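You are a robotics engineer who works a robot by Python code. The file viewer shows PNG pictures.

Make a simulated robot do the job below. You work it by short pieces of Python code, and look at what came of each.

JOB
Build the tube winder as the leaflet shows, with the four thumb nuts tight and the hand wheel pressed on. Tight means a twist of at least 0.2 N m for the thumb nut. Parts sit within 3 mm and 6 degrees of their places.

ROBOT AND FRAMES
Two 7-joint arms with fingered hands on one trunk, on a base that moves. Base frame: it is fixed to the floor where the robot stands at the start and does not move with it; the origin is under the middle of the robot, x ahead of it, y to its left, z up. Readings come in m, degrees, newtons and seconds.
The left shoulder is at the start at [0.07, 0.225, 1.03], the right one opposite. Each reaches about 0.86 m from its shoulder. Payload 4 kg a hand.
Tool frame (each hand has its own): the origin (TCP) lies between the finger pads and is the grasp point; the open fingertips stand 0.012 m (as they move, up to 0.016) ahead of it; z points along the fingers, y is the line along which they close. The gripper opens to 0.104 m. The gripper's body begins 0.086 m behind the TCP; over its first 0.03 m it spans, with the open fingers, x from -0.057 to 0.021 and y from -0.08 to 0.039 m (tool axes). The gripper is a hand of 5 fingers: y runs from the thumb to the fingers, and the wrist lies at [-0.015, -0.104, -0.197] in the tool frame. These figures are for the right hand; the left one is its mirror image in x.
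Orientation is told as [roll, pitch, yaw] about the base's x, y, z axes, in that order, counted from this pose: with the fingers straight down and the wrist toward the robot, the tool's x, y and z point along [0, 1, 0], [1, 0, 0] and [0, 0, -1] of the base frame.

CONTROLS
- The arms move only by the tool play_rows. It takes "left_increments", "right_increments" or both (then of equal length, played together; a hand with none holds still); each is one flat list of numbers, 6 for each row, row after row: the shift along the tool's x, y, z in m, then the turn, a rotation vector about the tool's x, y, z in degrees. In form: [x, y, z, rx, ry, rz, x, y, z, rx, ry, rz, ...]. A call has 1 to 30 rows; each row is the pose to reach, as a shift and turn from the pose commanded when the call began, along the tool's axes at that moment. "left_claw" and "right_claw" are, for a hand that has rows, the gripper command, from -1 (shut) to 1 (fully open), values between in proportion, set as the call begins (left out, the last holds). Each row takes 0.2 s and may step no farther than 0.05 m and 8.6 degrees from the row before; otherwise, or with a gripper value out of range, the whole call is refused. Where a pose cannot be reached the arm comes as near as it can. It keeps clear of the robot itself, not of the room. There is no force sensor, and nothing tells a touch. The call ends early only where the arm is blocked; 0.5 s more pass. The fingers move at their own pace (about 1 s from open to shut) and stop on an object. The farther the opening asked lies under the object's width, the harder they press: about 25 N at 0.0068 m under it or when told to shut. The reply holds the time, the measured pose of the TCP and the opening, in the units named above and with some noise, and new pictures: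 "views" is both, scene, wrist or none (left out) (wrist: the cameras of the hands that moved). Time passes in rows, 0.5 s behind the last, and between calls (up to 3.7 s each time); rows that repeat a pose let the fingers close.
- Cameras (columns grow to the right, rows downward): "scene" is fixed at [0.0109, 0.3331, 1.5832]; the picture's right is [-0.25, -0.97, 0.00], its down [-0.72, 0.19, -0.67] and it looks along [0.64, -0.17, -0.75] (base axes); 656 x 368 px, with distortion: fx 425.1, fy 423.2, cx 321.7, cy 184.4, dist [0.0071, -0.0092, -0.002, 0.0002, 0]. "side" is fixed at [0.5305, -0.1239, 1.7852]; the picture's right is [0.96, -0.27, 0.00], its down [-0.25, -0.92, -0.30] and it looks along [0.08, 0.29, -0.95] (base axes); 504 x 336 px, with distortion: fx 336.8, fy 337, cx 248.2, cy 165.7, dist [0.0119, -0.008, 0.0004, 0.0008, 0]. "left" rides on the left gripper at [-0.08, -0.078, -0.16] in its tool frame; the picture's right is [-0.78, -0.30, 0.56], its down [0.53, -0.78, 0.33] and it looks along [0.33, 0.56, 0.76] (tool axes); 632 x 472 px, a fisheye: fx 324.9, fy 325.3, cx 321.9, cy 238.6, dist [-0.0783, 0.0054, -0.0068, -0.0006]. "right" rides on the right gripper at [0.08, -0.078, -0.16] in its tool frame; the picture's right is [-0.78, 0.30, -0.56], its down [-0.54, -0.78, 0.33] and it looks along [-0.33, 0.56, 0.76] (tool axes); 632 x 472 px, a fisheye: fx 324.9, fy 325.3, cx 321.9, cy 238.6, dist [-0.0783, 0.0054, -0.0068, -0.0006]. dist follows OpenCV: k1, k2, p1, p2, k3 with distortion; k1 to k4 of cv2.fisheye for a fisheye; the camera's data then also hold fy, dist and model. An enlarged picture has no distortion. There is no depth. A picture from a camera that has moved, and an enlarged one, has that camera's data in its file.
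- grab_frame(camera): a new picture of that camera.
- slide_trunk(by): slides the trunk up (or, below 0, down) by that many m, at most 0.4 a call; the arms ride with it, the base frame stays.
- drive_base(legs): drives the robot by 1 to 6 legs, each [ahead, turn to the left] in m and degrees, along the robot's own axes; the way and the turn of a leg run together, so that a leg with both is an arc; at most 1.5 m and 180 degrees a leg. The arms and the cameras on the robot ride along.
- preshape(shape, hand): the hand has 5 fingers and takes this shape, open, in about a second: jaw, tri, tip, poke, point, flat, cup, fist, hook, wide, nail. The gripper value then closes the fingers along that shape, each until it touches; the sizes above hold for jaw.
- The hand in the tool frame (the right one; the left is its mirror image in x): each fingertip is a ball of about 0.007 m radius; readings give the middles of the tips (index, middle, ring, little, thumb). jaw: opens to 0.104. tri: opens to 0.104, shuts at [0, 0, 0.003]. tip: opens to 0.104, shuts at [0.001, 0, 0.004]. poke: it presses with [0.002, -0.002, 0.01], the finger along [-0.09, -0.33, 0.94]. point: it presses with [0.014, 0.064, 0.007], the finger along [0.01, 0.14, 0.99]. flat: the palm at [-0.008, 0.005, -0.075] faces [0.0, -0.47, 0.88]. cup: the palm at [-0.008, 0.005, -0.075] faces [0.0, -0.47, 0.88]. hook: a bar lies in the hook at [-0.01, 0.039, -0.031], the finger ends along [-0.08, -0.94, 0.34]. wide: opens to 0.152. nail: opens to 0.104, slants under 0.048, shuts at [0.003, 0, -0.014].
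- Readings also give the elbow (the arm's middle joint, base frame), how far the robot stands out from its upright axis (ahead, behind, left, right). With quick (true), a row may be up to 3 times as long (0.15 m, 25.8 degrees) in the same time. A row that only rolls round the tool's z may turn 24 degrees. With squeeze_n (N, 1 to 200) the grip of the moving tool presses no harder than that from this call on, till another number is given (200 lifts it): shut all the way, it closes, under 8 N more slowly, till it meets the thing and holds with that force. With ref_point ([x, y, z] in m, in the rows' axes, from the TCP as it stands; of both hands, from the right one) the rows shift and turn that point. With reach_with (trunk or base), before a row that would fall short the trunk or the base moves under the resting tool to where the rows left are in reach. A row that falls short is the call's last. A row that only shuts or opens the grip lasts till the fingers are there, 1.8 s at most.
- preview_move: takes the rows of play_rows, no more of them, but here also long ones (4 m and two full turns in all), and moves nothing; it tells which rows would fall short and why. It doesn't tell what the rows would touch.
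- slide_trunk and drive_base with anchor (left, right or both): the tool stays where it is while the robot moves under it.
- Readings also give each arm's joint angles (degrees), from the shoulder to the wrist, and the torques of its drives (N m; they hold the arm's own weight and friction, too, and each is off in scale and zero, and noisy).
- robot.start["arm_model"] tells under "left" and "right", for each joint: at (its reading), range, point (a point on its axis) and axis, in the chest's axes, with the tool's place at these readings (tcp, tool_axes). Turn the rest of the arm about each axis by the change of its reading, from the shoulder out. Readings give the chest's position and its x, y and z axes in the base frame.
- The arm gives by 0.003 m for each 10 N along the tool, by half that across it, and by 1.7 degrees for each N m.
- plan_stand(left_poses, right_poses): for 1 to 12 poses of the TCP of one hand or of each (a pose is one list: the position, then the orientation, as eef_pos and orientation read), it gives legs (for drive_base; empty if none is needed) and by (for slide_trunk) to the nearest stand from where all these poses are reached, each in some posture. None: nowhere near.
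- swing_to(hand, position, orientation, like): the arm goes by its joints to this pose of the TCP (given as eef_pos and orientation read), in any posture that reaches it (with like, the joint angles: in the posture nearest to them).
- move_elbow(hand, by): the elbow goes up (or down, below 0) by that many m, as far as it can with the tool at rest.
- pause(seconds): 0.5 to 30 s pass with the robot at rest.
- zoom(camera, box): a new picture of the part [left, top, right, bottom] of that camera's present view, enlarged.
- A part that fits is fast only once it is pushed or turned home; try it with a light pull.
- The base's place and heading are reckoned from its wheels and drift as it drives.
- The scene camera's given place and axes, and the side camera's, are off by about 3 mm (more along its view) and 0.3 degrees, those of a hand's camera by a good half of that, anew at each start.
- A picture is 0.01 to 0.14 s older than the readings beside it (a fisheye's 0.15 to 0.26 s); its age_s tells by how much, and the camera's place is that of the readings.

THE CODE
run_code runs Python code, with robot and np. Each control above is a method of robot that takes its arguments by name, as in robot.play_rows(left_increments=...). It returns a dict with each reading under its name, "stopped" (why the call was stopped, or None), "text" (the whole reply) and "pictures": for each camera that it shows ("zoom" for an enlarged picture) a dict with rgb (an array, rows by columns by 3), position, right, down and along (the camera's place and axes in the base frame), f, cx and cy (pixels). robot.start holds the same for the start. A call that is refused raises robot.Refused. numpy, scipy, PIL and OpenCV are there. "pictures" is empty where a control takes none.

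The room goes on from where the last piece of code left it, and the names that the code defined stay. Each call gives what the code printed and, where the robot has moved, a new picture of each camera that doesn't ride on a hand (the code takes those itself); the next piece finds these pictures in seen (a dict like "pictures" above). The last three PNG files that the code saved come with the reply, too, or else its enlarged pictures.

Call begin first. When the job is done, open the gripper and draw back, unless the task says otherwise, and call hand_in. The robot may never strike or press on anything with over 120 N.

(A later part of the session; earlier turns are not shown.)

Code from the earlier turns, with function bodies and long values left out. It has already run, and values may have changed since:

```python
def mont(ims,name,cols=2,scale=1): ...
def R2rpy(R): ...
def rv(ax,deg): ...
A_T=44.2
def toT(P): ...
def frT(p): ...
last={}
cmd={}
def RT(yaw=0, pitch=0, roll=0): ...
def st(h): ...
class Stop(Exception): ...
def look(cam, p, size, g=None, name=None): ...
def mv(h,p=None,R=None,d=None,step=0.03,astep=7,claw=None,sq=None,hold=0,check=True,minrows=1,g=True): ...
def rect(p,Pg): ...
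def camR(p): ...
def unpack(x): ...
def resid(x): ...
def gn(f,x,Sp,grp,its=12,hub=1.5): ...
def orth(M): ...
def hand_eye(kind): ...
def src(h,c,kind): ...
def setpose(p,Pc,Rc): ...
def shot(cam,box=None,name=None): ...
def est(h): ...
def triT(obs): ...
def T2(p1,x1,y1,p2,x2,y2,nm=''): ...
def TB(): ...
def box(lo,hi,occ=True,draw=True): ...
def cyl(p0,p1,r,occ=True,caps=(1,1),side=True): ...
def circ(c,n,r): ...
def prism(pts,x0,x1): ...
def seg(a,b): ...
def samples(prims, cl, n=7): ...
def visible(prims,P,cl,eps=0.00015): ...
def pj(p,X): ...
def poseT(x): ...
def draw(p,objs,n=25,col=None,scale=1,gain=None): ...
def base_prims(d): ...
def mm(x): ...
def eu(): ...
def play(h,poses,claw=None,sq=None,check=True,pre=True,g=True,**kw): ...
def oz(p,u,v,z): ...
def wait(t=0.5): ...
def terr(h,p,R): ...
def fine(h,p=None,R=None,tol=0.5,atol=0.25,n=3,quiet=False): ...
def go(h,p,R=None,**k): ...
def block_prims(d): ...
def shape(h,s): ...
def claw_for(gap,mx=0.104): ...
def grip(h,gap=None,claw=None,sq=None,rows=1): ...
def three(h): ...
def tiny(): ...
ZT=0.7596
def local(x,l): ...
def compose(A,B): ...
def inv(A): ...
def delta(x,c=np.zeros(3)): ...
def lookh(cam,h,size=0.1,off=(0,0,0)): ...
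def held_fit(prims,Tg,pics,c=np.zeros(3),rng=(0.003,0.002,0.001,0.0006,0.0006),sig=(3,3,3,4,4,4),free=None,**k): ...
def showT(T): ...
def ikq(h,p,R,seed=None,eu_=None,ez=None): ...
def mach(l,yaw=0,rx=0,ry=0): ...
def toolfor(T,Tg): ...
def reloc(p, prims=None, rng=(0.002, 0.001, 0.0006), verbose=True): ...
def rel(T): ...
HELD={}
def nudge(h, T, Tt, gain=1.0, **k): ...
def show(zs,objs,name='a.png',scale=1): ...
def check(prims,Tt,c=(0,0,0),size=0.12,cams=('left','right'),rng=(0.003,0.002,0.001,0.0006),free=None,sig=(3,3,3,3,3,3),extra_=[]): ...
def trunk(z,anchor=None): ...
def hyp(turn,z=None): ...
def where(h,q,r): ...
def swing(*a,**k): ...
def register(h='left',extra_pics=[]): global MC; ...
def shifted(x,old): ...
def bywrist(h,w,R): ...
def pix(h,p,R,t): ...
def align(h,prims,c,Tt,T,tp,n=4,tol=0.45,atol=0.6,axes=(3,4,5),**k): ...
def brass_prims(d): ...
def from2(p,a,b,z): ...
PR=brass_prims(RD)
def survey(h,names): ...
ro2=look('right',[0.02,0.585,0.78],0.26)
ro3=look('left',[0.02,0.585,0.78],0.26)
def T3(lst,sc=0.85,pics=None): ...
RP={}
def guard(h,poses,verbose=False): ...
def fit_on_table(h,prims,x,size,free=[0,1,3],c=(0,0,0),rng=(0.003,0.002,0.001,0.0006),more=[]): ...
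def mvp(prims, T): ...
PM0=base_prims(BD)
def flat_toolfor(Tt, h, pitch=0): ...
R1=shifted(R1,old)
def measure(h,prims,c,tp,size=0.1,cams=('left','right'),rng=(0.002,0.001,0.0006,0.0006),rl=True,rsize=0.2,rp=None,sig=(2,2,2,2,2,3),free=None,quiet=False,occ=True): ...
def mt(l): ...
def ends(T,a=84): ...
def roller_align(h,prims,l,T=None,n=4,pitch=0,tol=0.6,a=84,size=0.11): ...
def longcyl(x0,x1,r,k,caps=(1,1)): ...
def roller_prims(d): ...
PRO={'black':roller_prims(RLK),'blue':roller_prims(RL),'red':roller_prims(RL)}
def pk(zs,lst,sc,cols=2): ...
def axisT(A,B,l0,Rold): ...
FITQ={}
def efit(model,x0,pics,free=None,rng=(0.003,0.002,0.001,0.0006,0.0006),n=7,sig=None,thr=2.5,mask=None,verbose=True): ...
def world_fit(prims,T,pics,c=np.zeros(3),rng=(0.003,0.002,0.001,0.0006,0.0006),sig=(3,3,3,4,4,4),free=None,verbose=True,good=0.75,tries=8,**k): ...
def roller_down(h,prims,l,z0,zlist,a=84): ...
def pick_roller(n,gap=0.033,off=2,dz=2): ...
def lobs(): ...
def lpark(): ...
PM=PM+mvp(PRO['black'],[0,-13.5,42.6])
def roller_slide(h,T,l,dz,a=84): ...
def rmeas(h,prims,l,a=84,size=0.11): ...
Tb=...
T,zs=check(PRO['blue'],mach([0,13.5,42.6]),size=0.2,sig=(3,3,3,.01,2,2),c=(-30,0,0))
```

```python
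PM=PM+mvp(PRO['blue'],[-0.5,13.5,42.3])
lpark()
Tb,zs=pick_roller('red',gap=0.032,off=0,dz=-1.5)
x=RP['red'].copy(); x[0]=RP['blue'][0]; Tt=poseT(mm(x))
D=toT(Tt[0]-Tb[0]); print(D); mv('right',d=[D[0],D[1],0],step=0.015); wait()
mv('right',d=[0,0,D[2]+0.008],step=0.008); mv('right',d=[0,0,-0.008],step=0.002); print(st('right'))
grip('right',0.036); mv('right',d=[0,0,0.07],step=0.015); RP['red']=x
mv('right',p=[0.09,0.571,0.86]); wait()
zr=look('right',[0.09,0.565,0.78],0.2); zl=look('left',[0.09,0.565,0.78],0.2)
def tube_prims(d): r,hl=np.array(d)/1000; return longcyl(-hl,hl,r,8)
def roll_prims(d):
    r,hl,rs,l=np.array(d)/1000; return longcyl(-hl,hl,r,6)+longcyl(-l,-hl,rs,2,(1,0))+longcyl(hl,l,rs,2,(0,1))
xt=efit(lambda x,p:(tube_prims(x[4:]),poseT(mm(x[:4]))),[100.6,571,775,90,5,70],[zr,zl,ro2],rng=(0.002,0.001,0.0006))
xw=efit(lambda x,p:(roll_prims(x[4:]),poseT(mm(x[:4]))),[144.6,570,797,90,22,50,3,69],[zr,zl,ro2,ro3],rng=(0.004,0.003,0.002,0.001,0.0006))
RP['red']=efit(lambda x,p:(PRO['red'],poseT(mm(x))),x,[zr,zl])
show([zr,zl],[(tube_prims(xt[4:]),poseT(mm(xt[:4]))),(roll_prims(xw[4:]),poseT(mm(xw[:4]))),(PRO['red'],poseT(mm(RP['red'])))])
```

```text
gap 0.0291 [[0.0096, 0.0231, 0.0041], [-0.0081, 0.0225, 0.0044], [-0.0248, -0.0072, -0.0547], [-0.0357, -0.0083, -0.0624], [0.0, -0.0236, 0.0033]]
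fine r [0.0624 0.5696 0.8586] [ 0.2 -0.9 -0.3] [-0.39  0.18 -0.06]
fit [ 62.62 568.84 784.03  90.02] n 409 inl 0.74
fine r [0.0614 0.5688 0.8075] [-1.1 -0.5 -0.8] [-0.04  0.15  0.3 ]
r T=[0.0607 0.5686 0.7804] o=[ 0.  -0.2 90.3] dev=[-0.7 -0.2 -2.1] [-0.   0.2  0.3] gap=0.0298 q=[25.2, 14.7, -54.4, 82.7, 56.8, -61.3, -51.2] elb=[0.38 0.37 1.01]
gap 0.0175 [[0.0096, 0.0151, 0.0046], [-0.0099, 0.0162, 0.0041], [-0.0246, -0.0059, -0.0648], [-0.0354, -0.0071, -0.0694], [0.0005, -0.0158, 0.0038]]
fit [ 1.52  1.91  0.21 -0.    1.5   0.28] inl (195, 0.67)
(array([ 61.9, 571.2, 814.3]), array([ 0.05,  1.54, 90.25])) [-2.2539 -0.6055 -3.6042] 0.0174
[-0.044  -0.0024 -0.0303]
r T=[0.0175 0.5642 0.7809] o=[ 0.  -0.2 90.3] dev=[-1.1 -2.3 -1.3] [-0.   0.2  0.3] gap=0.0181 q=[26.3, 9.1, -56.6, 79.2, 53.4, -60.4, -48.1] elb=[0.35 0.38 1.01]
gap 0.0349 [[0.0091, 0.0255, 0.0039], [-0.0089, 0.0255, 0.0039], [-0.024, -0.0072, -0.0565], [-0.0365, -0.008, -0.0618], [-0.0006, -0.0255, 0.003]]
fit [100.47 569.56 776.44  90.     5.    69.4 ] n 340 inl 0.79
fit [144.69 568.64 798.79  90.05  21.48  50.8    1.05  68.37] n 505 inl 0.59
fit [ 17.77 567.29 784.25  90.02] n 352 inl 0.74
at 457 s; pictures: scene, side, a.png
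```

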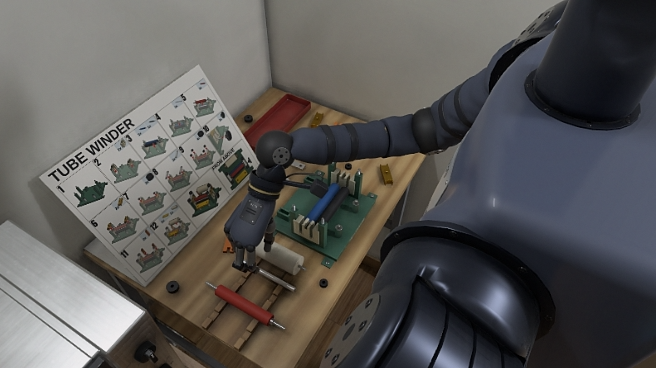

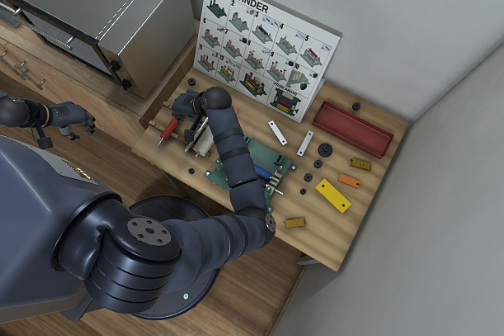

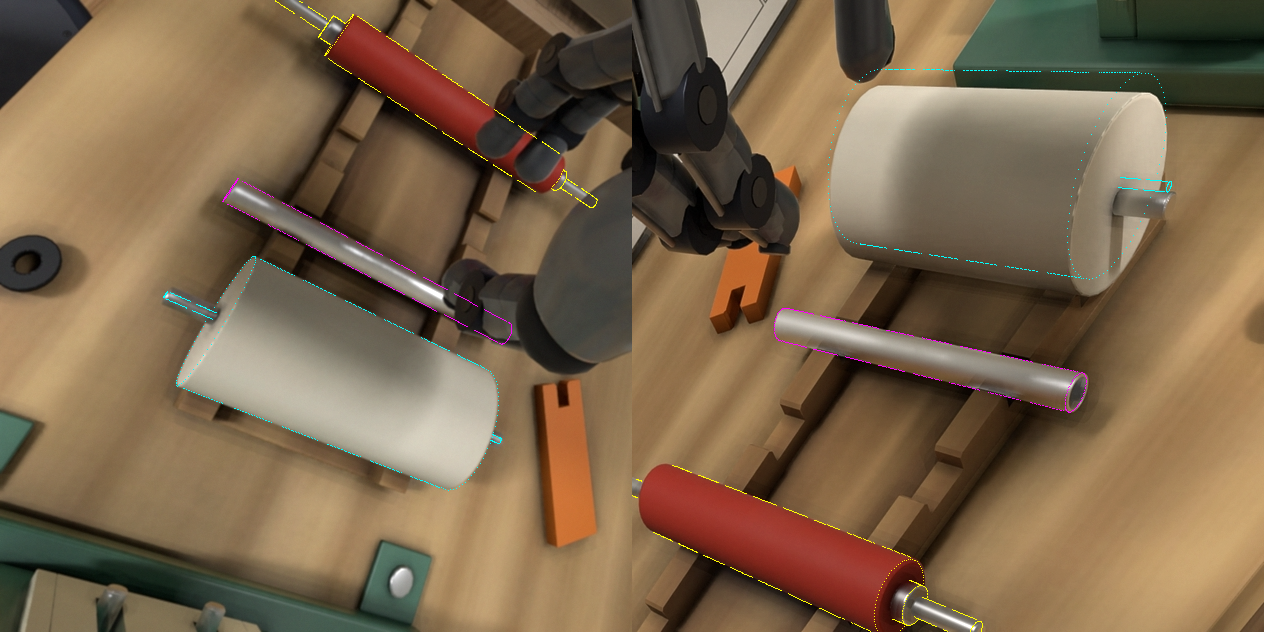

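```python
xw=efit(lambda x,p:(roll_prims(x[4:]),poseT(mm(x[:4]))),[146.5,569.5,794,90,22,50,3,69],[zr,zl,ro2,ro3],rng=(0.003,0.002,0.001,0.0006))
PT=tube_prims([5,70]); xt=xt[:4]
grip('right',0.017)
Rg=RT(90,15); pg=local(xt,[0,0,0])-toT(Rg[:,2])*0.001
zt=toT(Rg[:,2])
go('right',pg-zt*0.04+[-0.001,0,0],Rg,step=0.015); 
mv('right',d=zt*0.025,step=0.006); wait(); z1=look('left',pg+[0.01,0,0.01],0.1)
mv('right',d=zt*0.015,step=0.004); wait(); print(st('right')); a=look('right',pg,0.12); z2=look('left',pg+[0.01,0,0.01],0.1)
grip('right',0.003,sq=15,rows=3)
mv('right',d=-zt*0.035,step=0.006); wait()
HELD['right']=compose(inv(a['tool']),poseT(mm(xt)))
P,R=compose(cmd['right'],HELD['right'])
Tb,zs=measure('right',PT,[0,0,0],toT(P)+[0,-0.02,0],size=0.15,rl=False,rng=(0.004,0.003,0.002,0.001,0.0006),sig=(3,3,3,.01,4,4)); print(showT(Tb),HELD['right'][0]*1000,last['right_finger_gap'])
mont([z1,z2]+[draw(z,[(PT,Tb)]) for z in zs],'a.png',scale=0.7)
```

```text
fit [145.11 569.66 794.34  90.06  22.74  51.28   2.03  69.52] n 436 inl 0.67
gap 0.0154 [[0.0082, 0.0157, 0.0043], [-0.0087, 0.0152, 0.0029], [-0.0258, -0.0069, -0.057], [-0.0365, -0.008, -0.0618], [-0.0002, -0.015, 0.0035]]
fine r [0.0889 0.5696 0.816 ] [ 0.3 -0.3  0.7] [-0.22 -0.43  0.18]
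r T=[0.1004 0.5706 0.7792] o=[ 0.1 15.6 90.2] dev=[1.2 1.  1.8] [-0.1 -0.6  0.2] gap=0.0185 q=[29.8, 14.9, -60.0, 84.2, 46.7, -71.5, -40.2] elb=[0.39 0.39 1.02]
gap 0.0086 [[0.0095, 0.0098, 0.0028], [-0.0094, 0.0102, 0.0027], [-0.0249, -0.0059, -0.0628], [-0.0353, -0.0066, -0.0685], [0.0001, -0.0098, 0.0031]]
fit [ 0.43 -0.04  1.38 -0.   -0.28 -0.32] inl (140, 0.83)
(array([ 92.1, 569. , 808.9]), array([ 0.05, -0.17, 89.64])) [-0.4329 -0.7172  1.5469] 0.0085
at 471 s; pictures: scene, side, a.png
```

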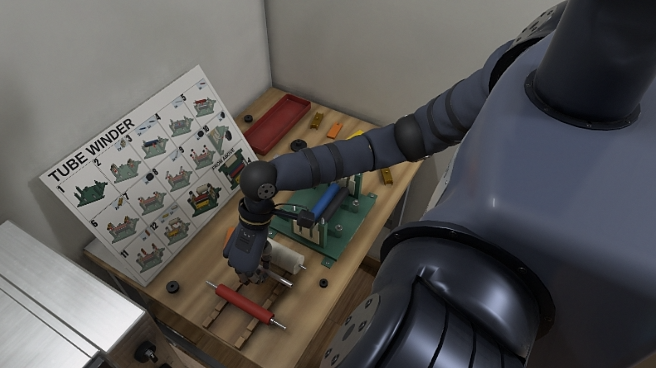

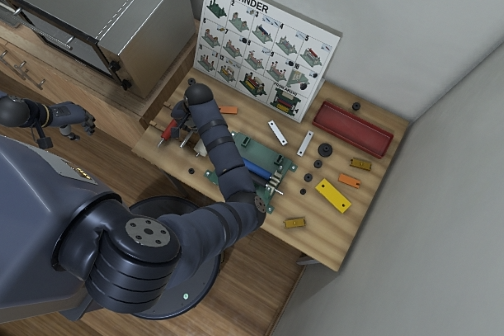

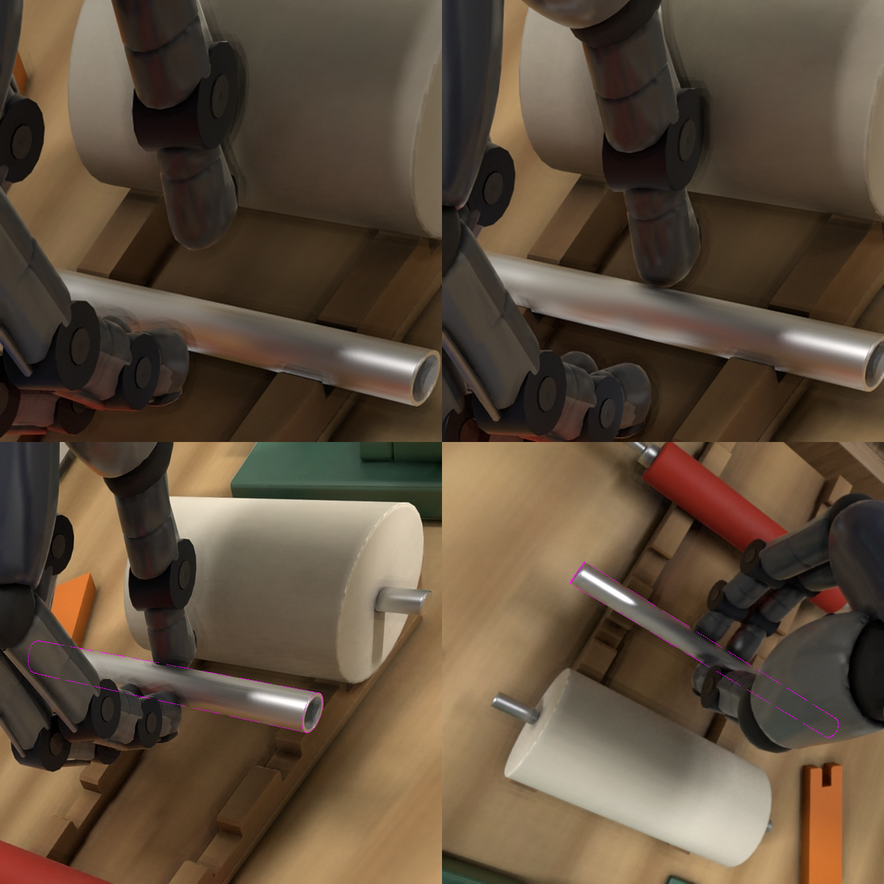

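```python
mv('right',d=[0,0,0.115],step=0.02)
Tt=flat_toolfor(mach([0,0,130]),'right',0); p,R=toolfor(Tt,HELD['right'])
mv('right',p=[p[0],p[1],0.93],R=R,step=0.02,astep=5); print(st('right'))
lobs()
Tb,zs=roller_align('right',PT,[0,0,90],n=1,a=70)
Tb,zs=roller_align('right',PT,[0,0,80],Tb,tol=0.9,a=70,n=2); print(FITQ,HELD['right'][0]*1000)
Tb,zs=roller_align('right',PT,[0,0,65],Tb,tol=0.9,a=70,n=2); print(FITQ,HELD['right'][0]*1000,st('right'))
show([zs[0],zs[2]],[(PT,Tb)],scale=0.7)
```

```text
r T=[0.3125 0.5428 0.9308] o=[-0.1  0.3  0.7] dev=[ 1.5 -1.8  0.8] [-0.3 -0.3  0.1] gap=0.0088 q=[-5.4, 38.5, -20.0, 135.8, 12.9, -81.6, 37.8] elb=[0.51 0.21 1.04]
[[-69.0, -0.9, 88.7], [71.0, 2.9, 90.7]]
[[-69.2, -0.3, 80.1], [70.8, -0.1, 79.9]]
{'n': 189, 'f': 0.81} [-1.2208  0.0139  2.6436]
[[-70.4, 1.4, 64.6], [69.6, -0.4, 64.7]]
[[-70.3, 0.5, 63.9], [69.7, -0.1, 64.2]]
{'n': 177, 'f': 0.84} [-1.0572  0.0094  3.0622] r T=[0.3096 0.5443 0.8276] o=[ 0.8 -0.5 -0.2] dev=[-0.   1.   0.4] [-0.  -0.2  0.1] gap=0.0083 q=[-12.5, 34.2, -23.4, 120.9, 2.9, -62.3, 38.9] elb=[0.49 0.17 1.02]
at 489 s; pictures: scene, side, a.png
```

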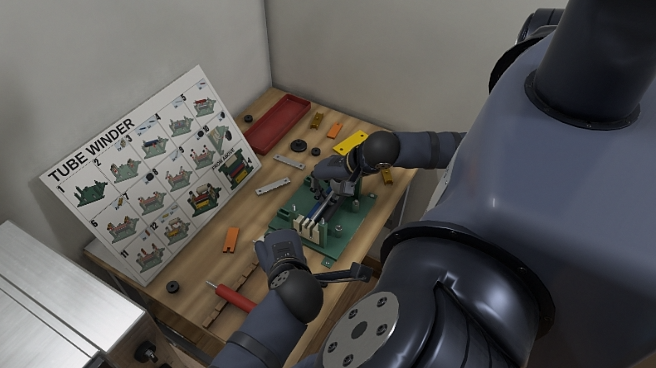

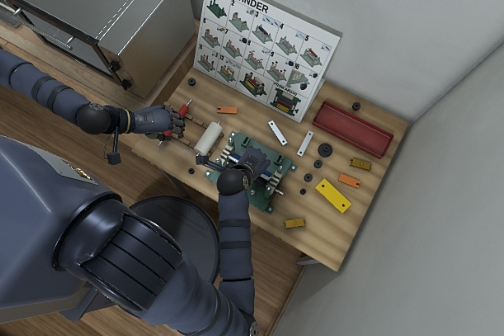

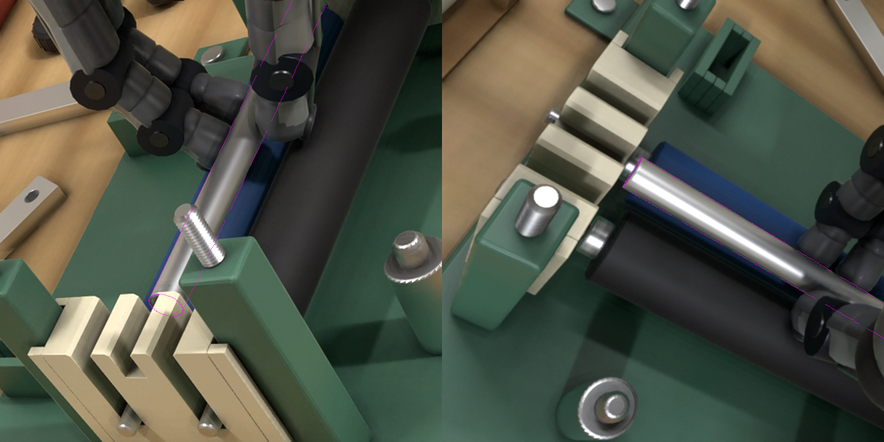

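```python
mv('right',d=[0,0,-0.0028],step=0.002); grip('right',0.022); mv('right',d=[0,0,0.10],step=0.015); wait()
T,zs=check(PT,mach([0,0,52.6]),size=0.17,sig=(3,2,2,.01,1,1),c=(-25,0,0)); print(ends(T,70))
```

```text
gap 0.0225 [[0.0091, 0.0186, 0.0037], [-0.0081, 0.0176, 0.0041], [-0.0253, -0.0069, -0.0556], [-0.0359, -0.0086, -0.0629], [0.0, -0.0184, 0.0028]]
fit [ 0.08  0.32 -0.28 -0.    0.32  0.28] inl (190, 0.81)
at [ 0.08  0.44 52.18  0.    0.32  0.28]
[[-69.9, 0.1, 52.6], [70.1, 0.8, 51.8]]
at 493 s; pictures: scene, side, a.png
```

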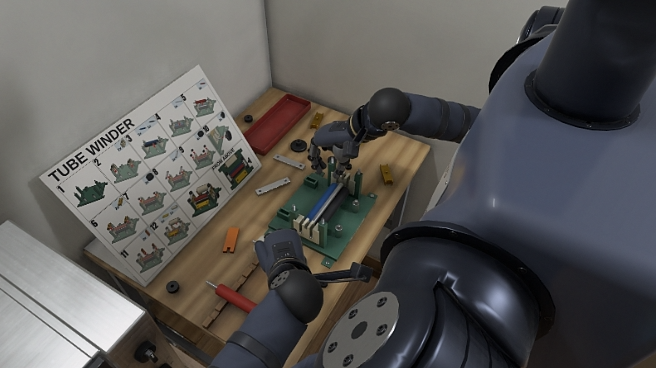

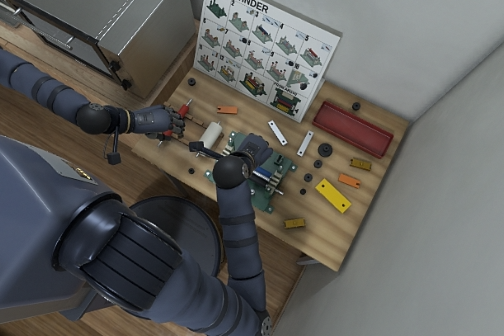

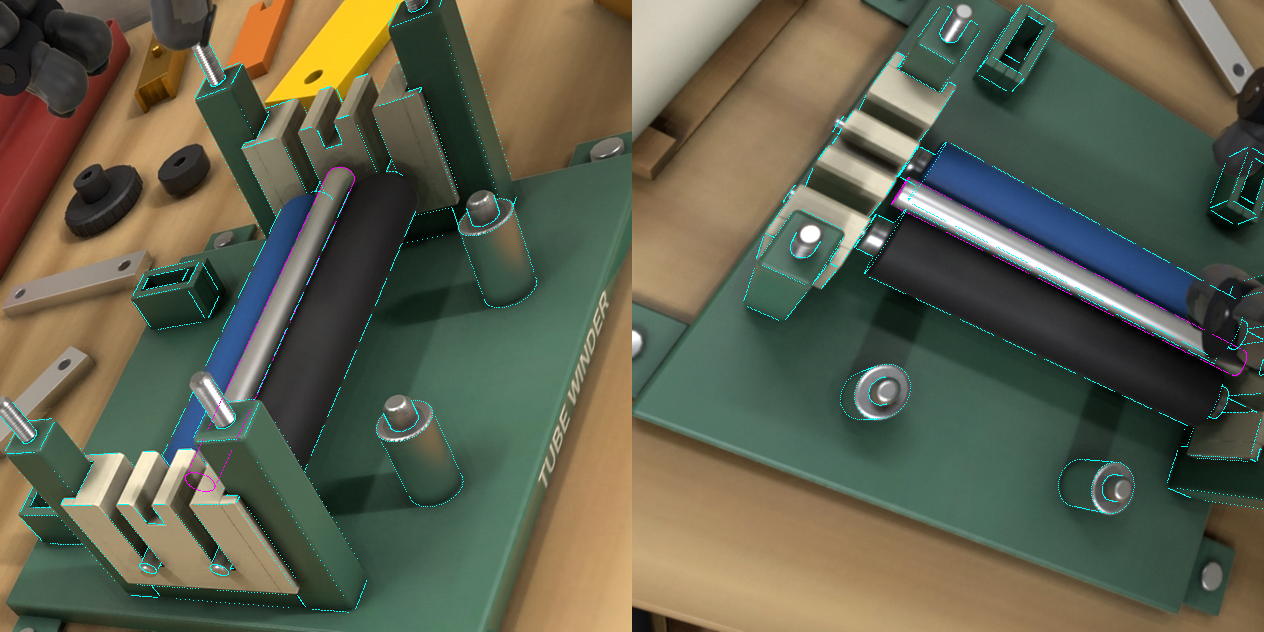

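```python
lpark()
Tb,zs=pick_roller('red',gap=0.036,off=0.3,dz=0.3)
mv('right',d=[0,0,0.115],step=0.02)
Tt=flat_toolfor(mach([0,0,130]),'right',0); p,R=toolfor(Tt,HELD['right'])
mv('right',p=[p[0],p[1],0.93],R=R,step=0.02,astep=5); print(st('right'))
lobs()
Tb,zs=roller_align('right',PRO['red'],[0,0,95],n=1); print(FITQ,HELD['right'][0]*1000)
Tb,zs=roller_align('right',PRO['red'],[0,0,83],Tb,tol=0.8,n=3); print(FITQ,HELD['right'][0]*1000)
show([zs[0],zs[2]],[(PRO['red'],Tb)],scale=0.7)
```

```text
gap 0.0351 [[0.0088, 0.0244, 0.004], [-0.0091, 0.0254, 0.004], [-0.0245, -0.0071, -0.0554], [-0.0359, -0.0086, -0.0629], [0.0009, -0.0248, 0.0024]]
fine r [0.0178 0.5673 0.8586] [ 0.3  1.4 -0.2] [-0.24 -0.1   0.08]
fit [ 19.16 567.06 783.37  89.94] n 385 inl 0.75
fine r [0.018  0.5674 0.8087] [-0.2  0.2  0. ] [-0.21  0.02  0.09]
r T=[0.0199 0.5676 0.7832] o=[ 0.3 -0.1 90. ] dev=[ 2.   0.2 -0.5] [-0.3  0.1  0.1] gap=0.0352 q=[28.6, 10.2, -59.6, 78.8, 55.5, -58.7, -46.4] elb=[0.36 0.39 1.02]
gap 0.0186 [[0.0093, 0.0148, 0.0037], [-0.009, 0.0156, 0.0046], [-0.0248, -0.0061, -0.0636], [-0.0358, -0.0069, -0.0693], [0.0002, -0.0179, 0.0024]]
fit [-0.86 -0.29 -0.22  0.    0.4  -0.88] inl (234, 0.73)
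(array([ 20.8, 566.4, 813.8]), array([-0.01,  0.39, 89.06])) [ 1.8159 -1.1109  0.23  ] 0.0188
r T=[0.3142 0.5484 0.9301] o=[-0.1  0.3  0.9] dev=[1.  3.3 0.1] [-0.3  0.1 -0. ] gap=0.0184 q=[-4.4, 39.8, -20.9, 135.0, 13.6, -80.7, 38.7] elb=[0.52 0.21 1.04]
[[-83.3, -1.1, 93.4], [84.6, 2.2, 94.0]]
{'n': 320, 'f': 0.89} [ 1.8124 -1.5825 -0.3383]
[[-84.1, 0.5, 85.2], [83.9, 1.0, 84.8]]
[[-83.3, -0.6, 83.1], [84.7, -0.1, 82.6]]
{'n': 313, 'f': 0.87} [ 1.798  -1.6582 -0.4468]
at 533 s; pictures: scene, side, a.png
```

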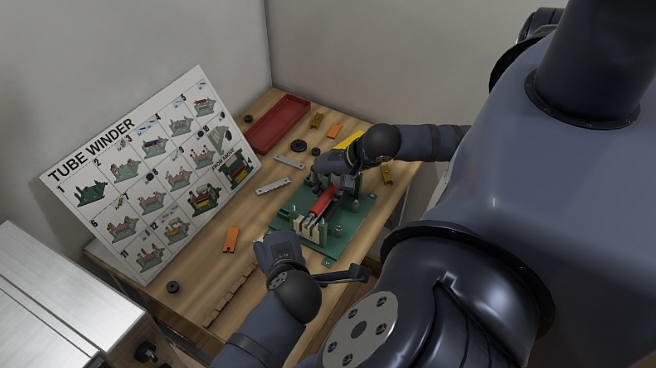

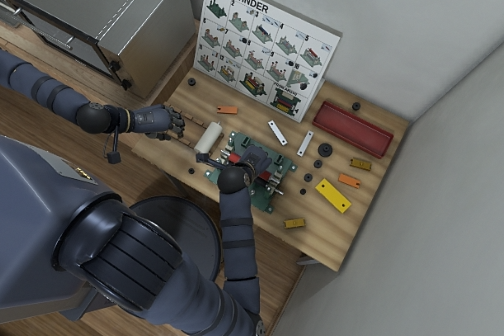

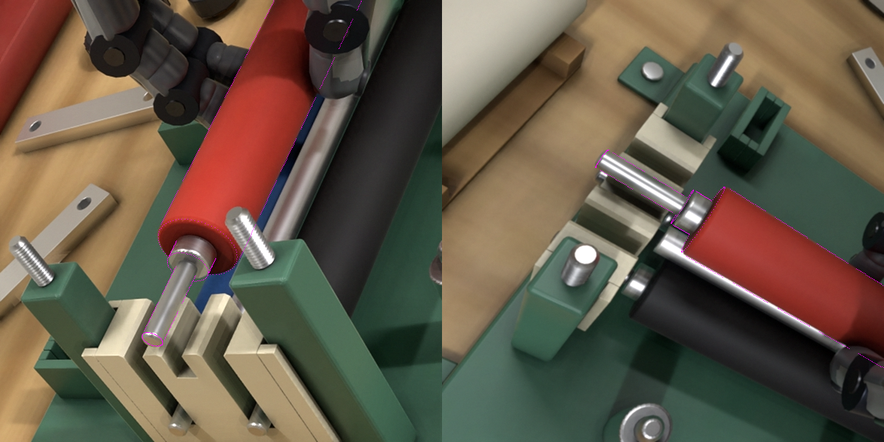

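```python
roller_slide('right',Tb,[0,0],-5); Tb,zs=rmeas('right',PRO['red'],[0,0,78])
roller_slide('right',Tb,[0,0],70-np.array(ends(Tb))[:,2].mean()); Tb,zs=rmeas('right',PRO['red'],[0,0,70])
if np.array(ends(Tb))[:,2].max()<72.5:
    grip('right',0.038); mv('right',d=[0,0,0.09],step=0.015); wait()
    T,zs=check(PRO['red'],mach([0,0,69.4]),size=0.17,sig=(3,2,2,.01,1,1),c=(-25,0,0)); print(ends(T))
else: show([zs[0],zs[2]],[(PRO['red'],Tb)],scale=0.7)
```

```text
[[-85.1, 1.3, 77.8], [82.9, -0.1, 78.0]] {'n': 308, 'f': 0.85}
[[-83.8, -0.5, 69.2], [84.1, -0.9, 70.3]] {'n': 304, 'f': 0.89}
gap 0.0369 [[0.0093, 0.0261, 0.0033], [-0.0087, 0.0268, 0.0045], [-0.0248, -0.0072, -0.0564], [-0.0364, -0.0077, -0.0618], [0.0, -0.0264, 0.0034]]
fit [ 0.04  0.63 -0.28  0.   -0.32 -0.22] inl (287, 0.8)
at [ 0.04  0.54 69.26  0.   -0.32 -0.22]
[[-84.0, 0.9, 68.8], [84.0, 0.2, 69.7]]
at 540 s; pictures: scene, side, a.png
```

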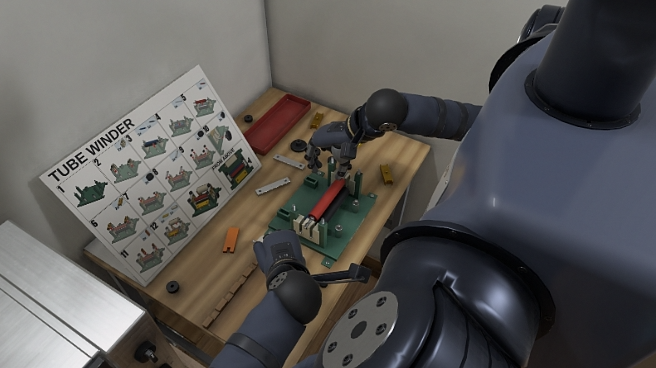

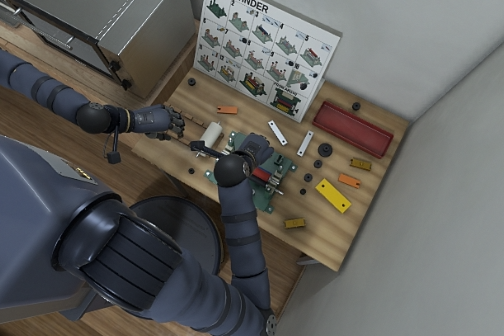

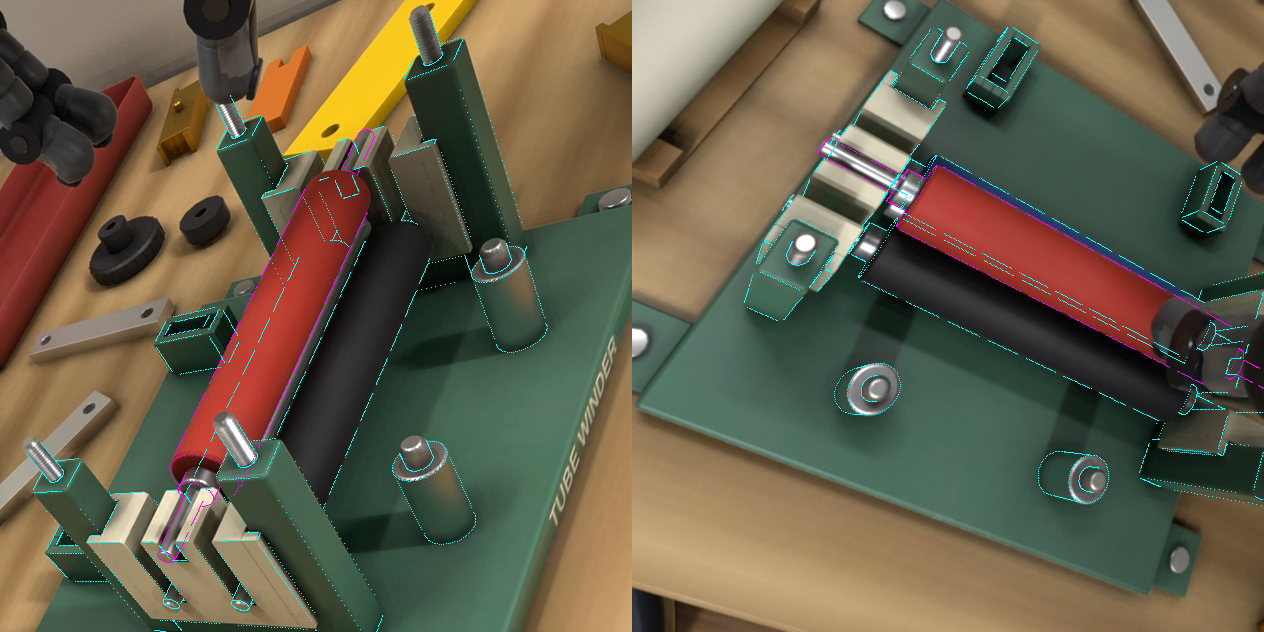

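```python
PM=PM+mvp(PT,[0,0,52.4])+mvp(PRO['red'],[0,0,69.3])
shape('right','jaw'); grip('right',0.04)
def pick_flat(h,prims,x,l,Rfun,gap,cgap,sq=25,size=0.11,c=(0,0,7),up=0.025,rng=(0.004,0.003,0.002,0.001,0.0006),over=0.07,cams=None,free=[0,1,3]):
    grip(h,gap); x=np.array(x,float)
    p=local(x,l); mv(h,p=[p[0],p[1],max(toT(cmd[h][0])[2],p[2]+over)],R=Rfun(x)); mv(h,p=p+[0,0,over])
    x,z=fit_on_table(h,prims,x,size,c=c,rng=rng,free=free)
    if FITQ['f']<0.55:
        show([z],[(prims,poseT(mm(x)))]); raise Stop('poor fit')
    p=local(x,l); R=Rfun(x)
    mv(h,p=p+[0,0,0.016],R=R,step=0.015); fine(h,p+[0,0,0.016],R,n=2,tol=0.7,atol=0.5)
    mv(h,p=p,step=0.004); wait(); a=shot(h); print(np.round((toT(a['tool'][0])-p)*1000,1))
    grip(h,cgap,sq=sq,rows=3)
    mv(h,d=[0,0,up],step=0.006); wait()
    HELD[h]=compose(inv(a['tool']),poseT(mm(x)))
    P,R=compose(cmd[h],HELD[h])
    T,zs=measure(h,prims,c,toT(P+R@(np.array(c)/1000)),size=size*0.9,cams=cams or (h,),rl=False,rng=(0.003,0.002,0.001,0.0006),sig=(2,2,1.5,2,2,4)); print(showT(T),HELD[h][0]*1000,last[h+'_finger_gap'],st(h))
    show([z],[(prims,poseT(mm(x)))],'a.png',0.01); mont([draw(z,[(prims,poseT(mm(x)))])]+[draw(q,[(prims,T)]) for q in zs],'a.png',cols=3,scale=0.7)
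    return T,zs
mv('right',p=[0.40,0.53,0.93])
Tb,zs=pick_flat('right',PR,R1,[0,-2.5,12.8],lambda x:RT(x[3]+90-1),0.04,0.0145)
```

```text
jaw 0.0989 [[0.0067, 0.0586, 0.0035], [-0.0104, 0.0588, 0.004], [-0.0278, 0.0519, 0.0027], [-0.0432, 0.0482, -0.0139], [0.0004, -0.0587, 0.0016]] []
gap 0.0404 [[0.0059, 0.0278, 0.0043], [-0.011, 0.0273, 0.0046], [-0.0267, 0.0286, 0.0009], [-0.0416, 0.0294, -0.0112], [-0.0006, -0.0273, 0.0039]]
gap 0.0403 [[0.0059, 0.0278, 0.0043], [-0.011, 0.0273, 0.0046], [-0.0267, 0.0286, 0.0009], [-0.0416, 0.0294, -0.0112], [0.0002, -0.0278, 0.0031]]
elbow [0.58  0.139 1.12 ] [] None
elbow [0.576 0.123 1.122] [] None
elbow [0.568 0.102 1.122] [] None
elbow [0.565 0.092 1.127] [] None
fit [507.52 479.18 759.6  -52.32] n 147 inl 0.86
fine r [0.5055 0.4777 0.7884] [ 0.1 -0.3 -0.7] [-0.01 -0.12  0.2 ]
[-0.3  0.6 -0.1]
gap 0.0169 [[0.0056, 0.0159, 0.004], [-0.0107, 0.0151, 0.0033], [-0.028, 0.0134, 0.0005], [-0.0422, 0.013, -0.0119], [0.0017, -0.015, 0.0015]]
fit [ 2.33  4.09  1.02 -0.32  1.34  6.14] inl (25, 0.81)
(array([513.5, 479.9, 786.1]), array([ -0.21,   1.41, -46.16])) [-6.4337 -2.6504 11.7096] 0.0125 r T=[0.507  0.4776 0.7979] o=[-0.2  0.1 36.8] dev=[ 1.4 -0.1  0.5] [ 0.  -0.2  0.1] gap=0.0125 q=[-31.3, 43.9, 13.6, 99.4, 77.5, -49.9, -56.6] elb=[0.54 0.11 1.09]
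at 563 s; pictures: scene, side, a.png
```

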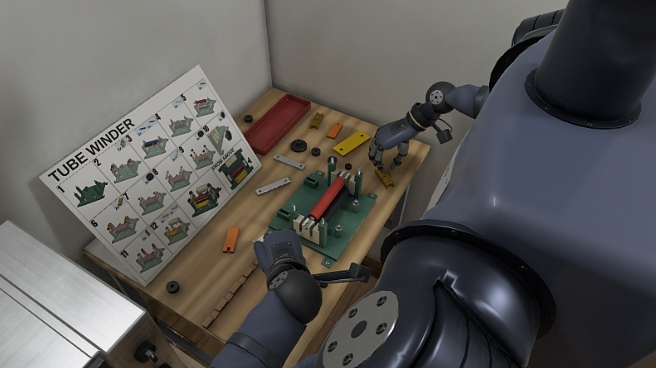

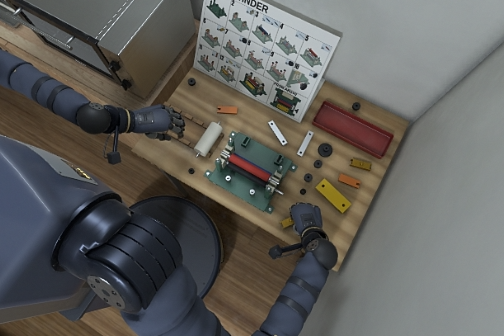

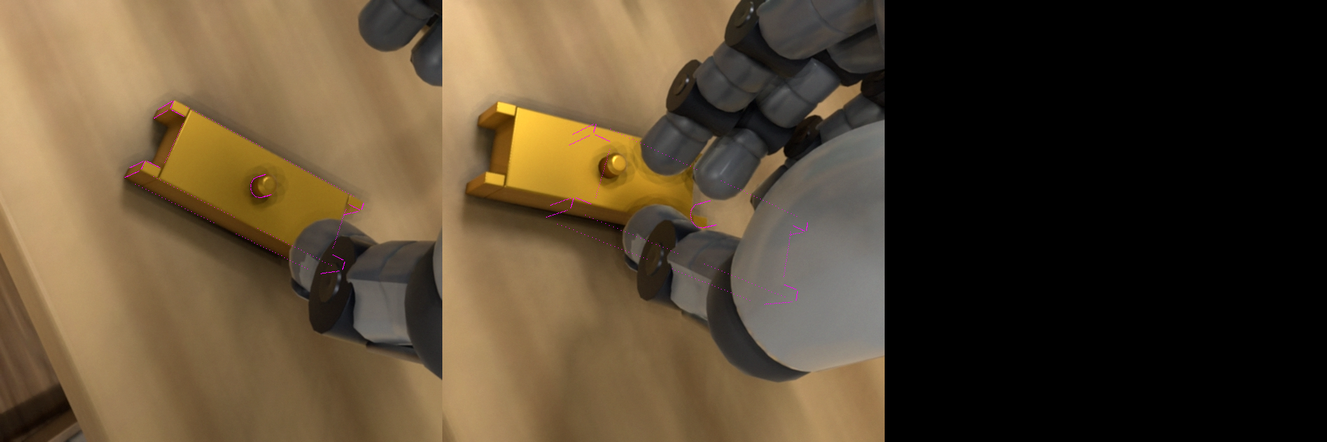

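```python
R1,_=from2(zs[0],((510/0.7-632),146/0.7),((612/0.7-632),166/0.7),ZT+0.014); print(R1)
A=oz(zs[0],510/0.7,146/0.7,ZT+0.014); B=oz(zs[0],614/0.7,162/0.7,ZT+0.020); d=B-A
R1=np.array([B[0]*1000,B[1]*1000,759.6,np.degrees(np.arctan2(-d[0],d[1]))]); print(R1)
R1=efit(lambda x,p:(PR,poseT(mm(x))),R1,zs,free=[0,1,3],rng=(0.004,0.003,0.002,0.001,0.0006))
Tb,zs=pick_flat('right',PR,R1,[0,-2.5,10.8],lambda x:RT(x[3]+90-1),0.04,0.0145,up=0.015)
```

```text
[486.4218 467.8602 773.6    -33.9185]
[493.5803 477.225  759.6    -35.4808]
fit [494.46 478.42 759.6  -35.94] n 149 inl 0.94
gap 0.0379 [[0.0061, 0.0269, 0.0046], [-0.0111, 0.0271, 0.0043], [-0.0281, 0.0271, 0.0015], [-0.0431, 0.0291, -0.0125], [0.0005, -0.0282, 0.0029]]
fit [493.85 477.67 759.6  -35.89] n 150 inl 0.85
fine r [0.4924 0.4756 0.7864] [-1.4  0.5  0.4] [ 0.36  0.24 -0.2 ]
[-1.   0.3  1.3]
gap 0.0189 [[0.0052, 0.0168, 0.004], [-0.0105, 0.0155, 0.0035], [-0.0275, 0.0136, 0.0001], [-0.0432, 0.0147, -0.012], [0.0017, -0.0131, 0.002]]
fit [-0.79 -0.71 -0.23 -0.65 -0.    0.09] inl (52, 0.83)
(array([492.9, 477.3, 774.2]), array([ -0.59,  -0.05, -35.77])) [-2.033  -0.1623 12.3528] 0.018 r T=[0.4922 0.4753 0.7867] o=[-0.2 -0.3 52.9] dev=[-0.2 -0.3  1.3] [ 0.3  0.1 -0.2] gap=0.018 q=[-26.3, 46.2, 8.0, 94.9, 84.5, -56.1, -73.0] elb=[0.55 0.14 1.09]
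at 576 s; pictures: scene, side, a.png
```

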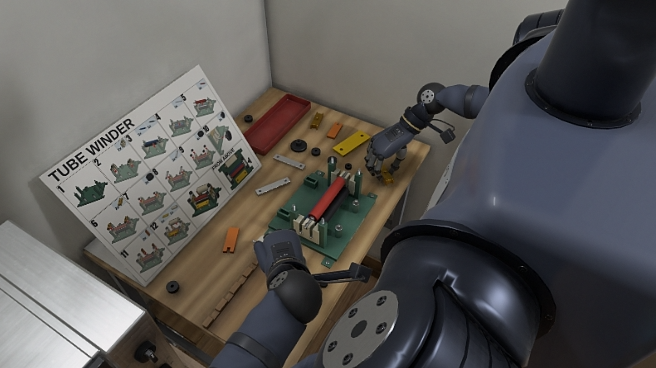

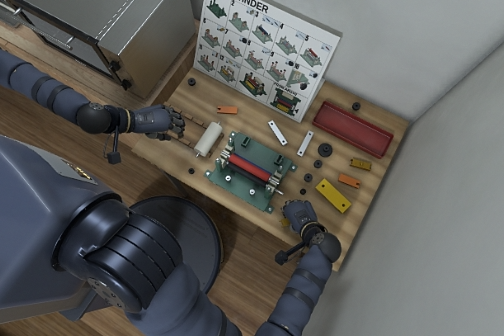

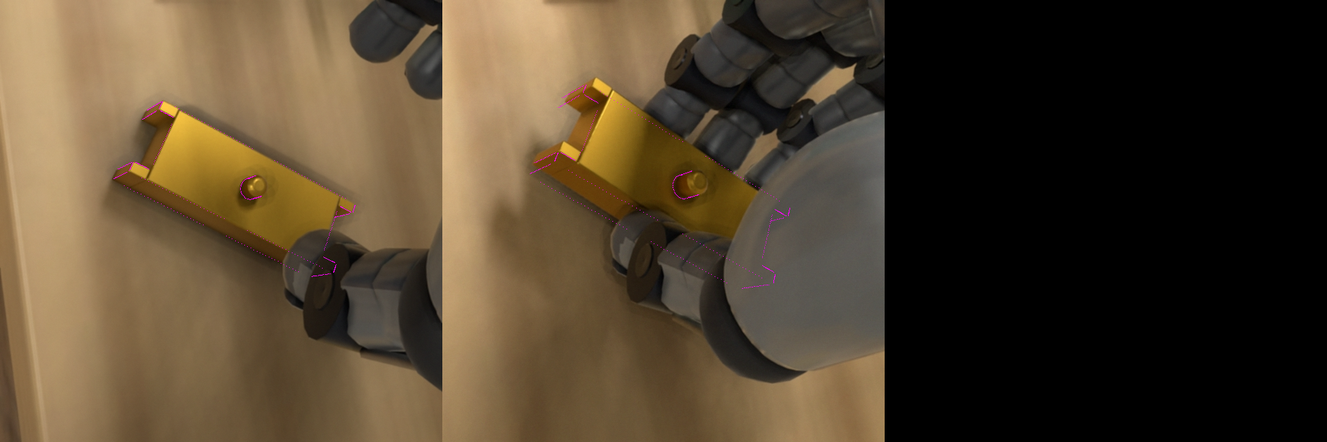

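```python
wait(); zr=look('right',toT(Tb[0])+[0,0,0.007],0.09); zl=look('left',toT(Tb[0])+[0,0,0.007],0.1)
best=None
for ry in(-16,-8,0,8,16):
    T=world_fit(PR,compose(Tb,delta([0,0,0,0,ry,0],np.array([0,0,.008]))),[zr,zl],c=np.array([0,0,.008]),sig=(3,3,3,5,8,5),tries=2,verbose=False,good=0.0,rng=(0.004,0.003,0.002,0.001,0.0006))
    print(ry,FITQ,showT(T))
    if best is None or FITQ['n']>best[0]: best=(FITQ['n'],T)
Tb=best[1]; HELD['right']=compose(inv(zr['tool']),Tb); print(last['right_fingertips'],last['right_finger_gap'])
show([zr,zl],[(PR,Tb)])
```

```text
-16 {'n': 186, 'f': 0.78} (array([492.6, 478.4, 773.4]), array([ -1.9 ,   0.64, -38.6 ]))
-8 {'n': 185, 'f': 0.78} (array([492.6, 478.5, 773.5]), array([ -1.87,   0.71, -38.55]))
0 {'n': 184, 'f': 0.8} (array([492.6, 478.5, 773.4]), array([ -1.92,   0.76, -38.59]))
8 {'n': 185, 'f': 0.8} (array([492.5, 478.5, 773.4]), array([ -1.95,   1.18, -38.51]))
16 {'n': 121, 'f': 0.74} (array([491.8, 477.9, 774.2]), array([ -3.36,   3.28, -37.14]))
[[0.0065, 0.0165, 0.004], [-0.011, 0.0152, 0.0025], [-0.0272, 0.0152, 0.0013], [-0.0435, 0.0139, -0.0121], [0.0003, -0.0149, 0.0018]] 0.0181
at 576 s; pictures: scene, side, a.png
```

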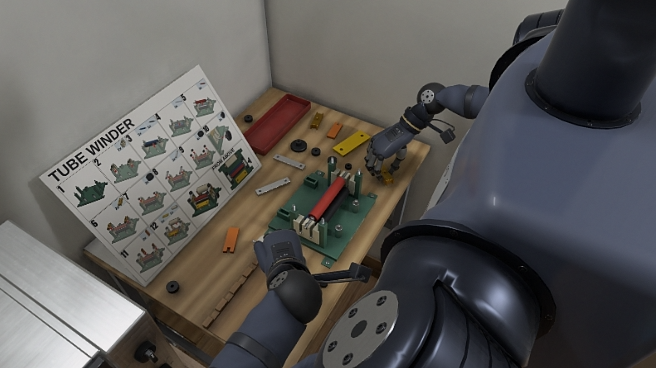

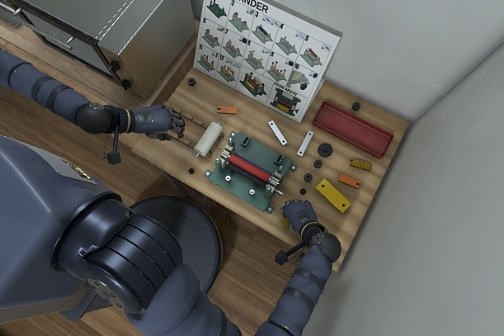

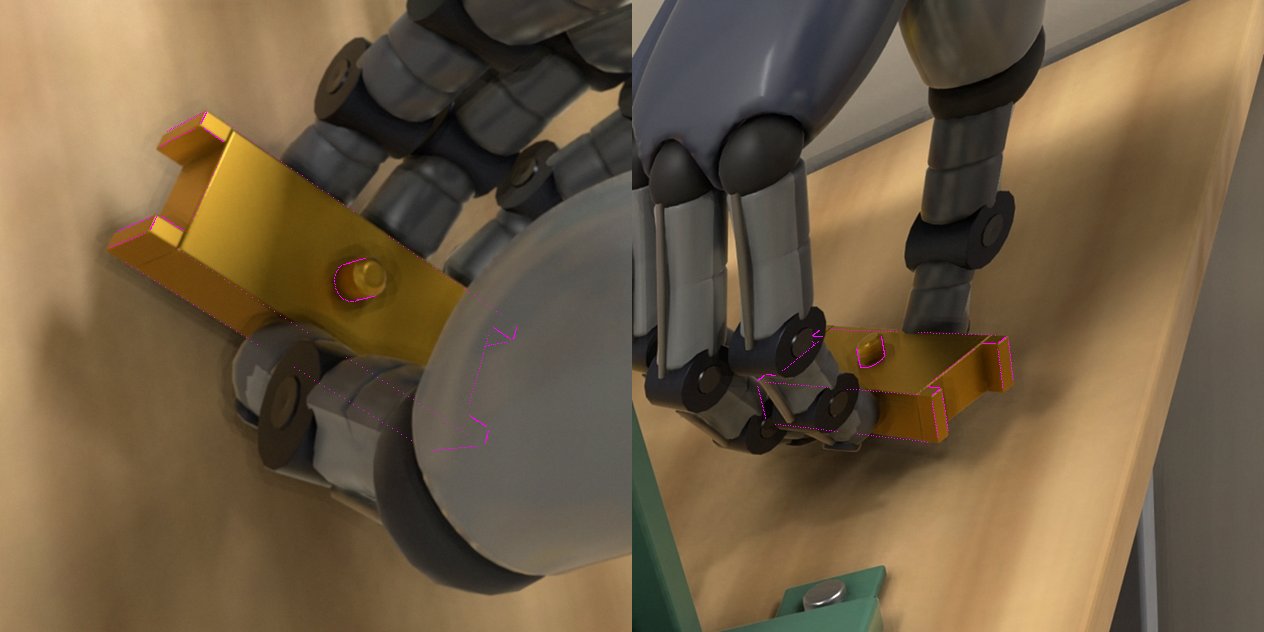

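```python
mv('right',d=[0,0,ZT-toT(Tb[0])[2]+0.0005],step=0.004); grip('right',0.04); mv('right',d=[0,0,0.07],step=0.015)
shape('right','tri')
p_,a_=showT(Tb); R1=np.array([p_[0],p_[1],759.6,a_[2]])
Tb,zs=pick_flat('right',PR,R1,[0,0,9.6],lambda x:RT(x[3]+90,-2.5),0.036,0.012,up=0.015,cams=('left','right')); print(last['right_fingertips'])
```

```text
gap 0.0401 [[0.0064, 0.0272, 0.0048], [-0.0106, 0.0271, 0.0035], [-0.0282, 0.0281, 0.0009], [-0.043, 0.0291, -0.0122], [0.0, -0.0282, 0.0028]]
tri 0.0988 [[0.0089, 0.0589, 0.0029], [-0.0087, 0.0589, 0.004], [-0.0248, -0.0067, -0.0521], [-0.037, -0.008, -0.0569], [-0.0007, -0.058, 0.0024]] []
gap 0.0327 [[0.0078, 0.0206, 0.0044], [-0.0089, 0.0225, 0.003], [-0.025, -0.0065, -0.0553], [-0.0355, -0.0084, -0.063], [-0.0003, -0.0197, 0.0023]]
fit [491.9  479.57 759.6  -39.72] n 133 inl 0.95
fine r [0.4919 0.4796 0.7852] [ 0.4  0.2 -0.4] [ 0.16 -0.01  0.09]
[1.8 1.6 4.3]
gap 0.0201 [[0.0083, 0.0149, 0.0029], [-0.0091, 0.0151, 0.002], [-0.025, -0.0069, -0.0633], [-0.0358, -0.0071, -0.068], [0.0004, -0.015, 0.0014]]
fit [0.21 0.64 2.56 0.27 0.88 0.85] inl (173, 0.75)
(array([490.8, 478.1, 771.7]), array([ -0.07,   1.37, -38.85])) [ 1.7139 -0.1836 11.3368] 0.02 r T=[0.4926 0.4793 0.7837] o=[ 0.  -2.7 50.2] dev=[ 0.7 -0.3 -0.5] [ 0.1  0.2 -0.1] gap=0.02 q=[-26.3, 44.4, 9.3, 93.1, 86.6, -55.3, -74.7] elb=[0.54 0.13 1.08]
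[[0.0083, 0.0149, 0.0029], [-0.0091, 0.0151, 0.002], [-0.0253, -0.0044, -0.0658], [-0.0372, -0.0062, -0.0708], [0.0002, -0.0153, 0.0017]]
at 593 s; pictures: scene, side, a.png
```

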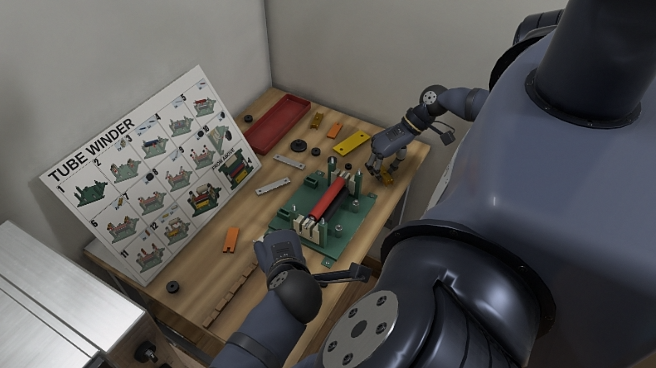

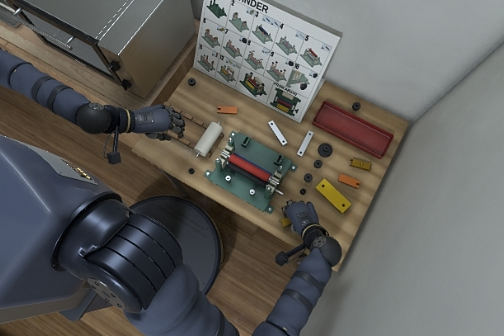

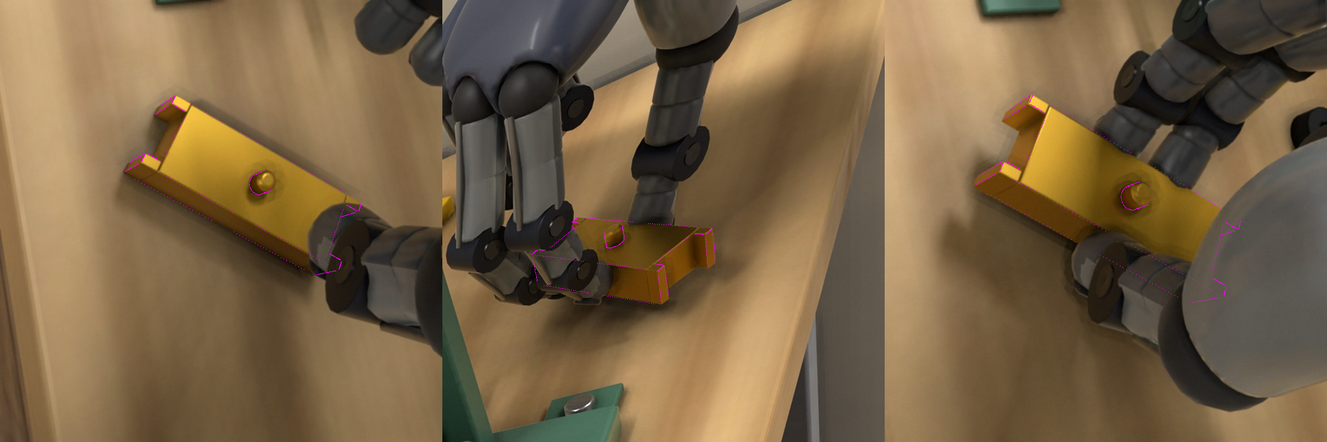

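```python
def place_pose(h,l,yaws=(0,180),want=90):
    best=None
    for y in yaws:
        T=mach(l,y); p,R=toolfor(T,HELD[h]); e=abs((R2rpy(R)[2]-A_T-want+180)%360-180)
        if best is None or e<best[0]: best=(e,T,y)
    return best[1]
mv('right',d=[0,0,0.125],step=0.025)
Tt=place_pose('right',[84,0,128]); p,R=toolfor(Tt,HELD['right']); mv('right',p=[p[0],p[1],toT(cmd['right'][0])[2]],R=R,step=0.02); print(st('right'))
Tt=place_pose('right',[84,0,106]); p,R=toolfor(Tt,HELD['right']); mv('right',p=p,R=R,step=0.012)
tp=mt([84,-8,103])
Tb,zs=measure('right',PR,[0,0,7],tp,rng=(0.003,0.002,0.001,0.0006)); print(np.round(rel(Tb),2),HELD['right'][0]*1000)
Tb,zs=align('right',PR,[0,0,7],place_pose('right',[84,0,99.5]),Tb,tp,n=3,tol=0.6,atol=0.8); print(FITQ,HELD['right'][0]*1000)
show(zs,[(PR,Tb),(PM0,mach([0,0,0]))])
```

```text
elbow [0.56  0.11  1.107] [] None
r T=[0.397  0.5455 0.9091] o=[-0.1 -1.4 88.8] dev=[ 1.5 -0.  -0.1] [ 0.   0.1 -0.2] gap=0.0106 q=[5.4, 50.7, -10.4, 101.7, 88.0, -84.2, -74.8] elb=[0.57 0.25 1.09]
fit [ 3.48 -2.35 -8.27 -1.77  3.85 -0.21] inl (77, 0.7)
[89.75 -1.43 96.35 -1.72  3.84 -0.62] [ 4.2407 -3.421  19.5176]
fit [ 4.14 -0.18  3.45  6.26  1.11 -4.89] inl (82, 0.72)
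err [ 3.76  1.02  3.63  6.44  1.48 -4.4 ]
err [-1.15 -1.88  1.25 -0.47  1.04 -1.48]
err [ 4.11  0.05 -1.03  2.08  3.68  4.18]
{'n': 87, 'f': 0.75} [  4.047  -10.957   16.3967]
at 607 s; pictures: scene, side, a.png
```

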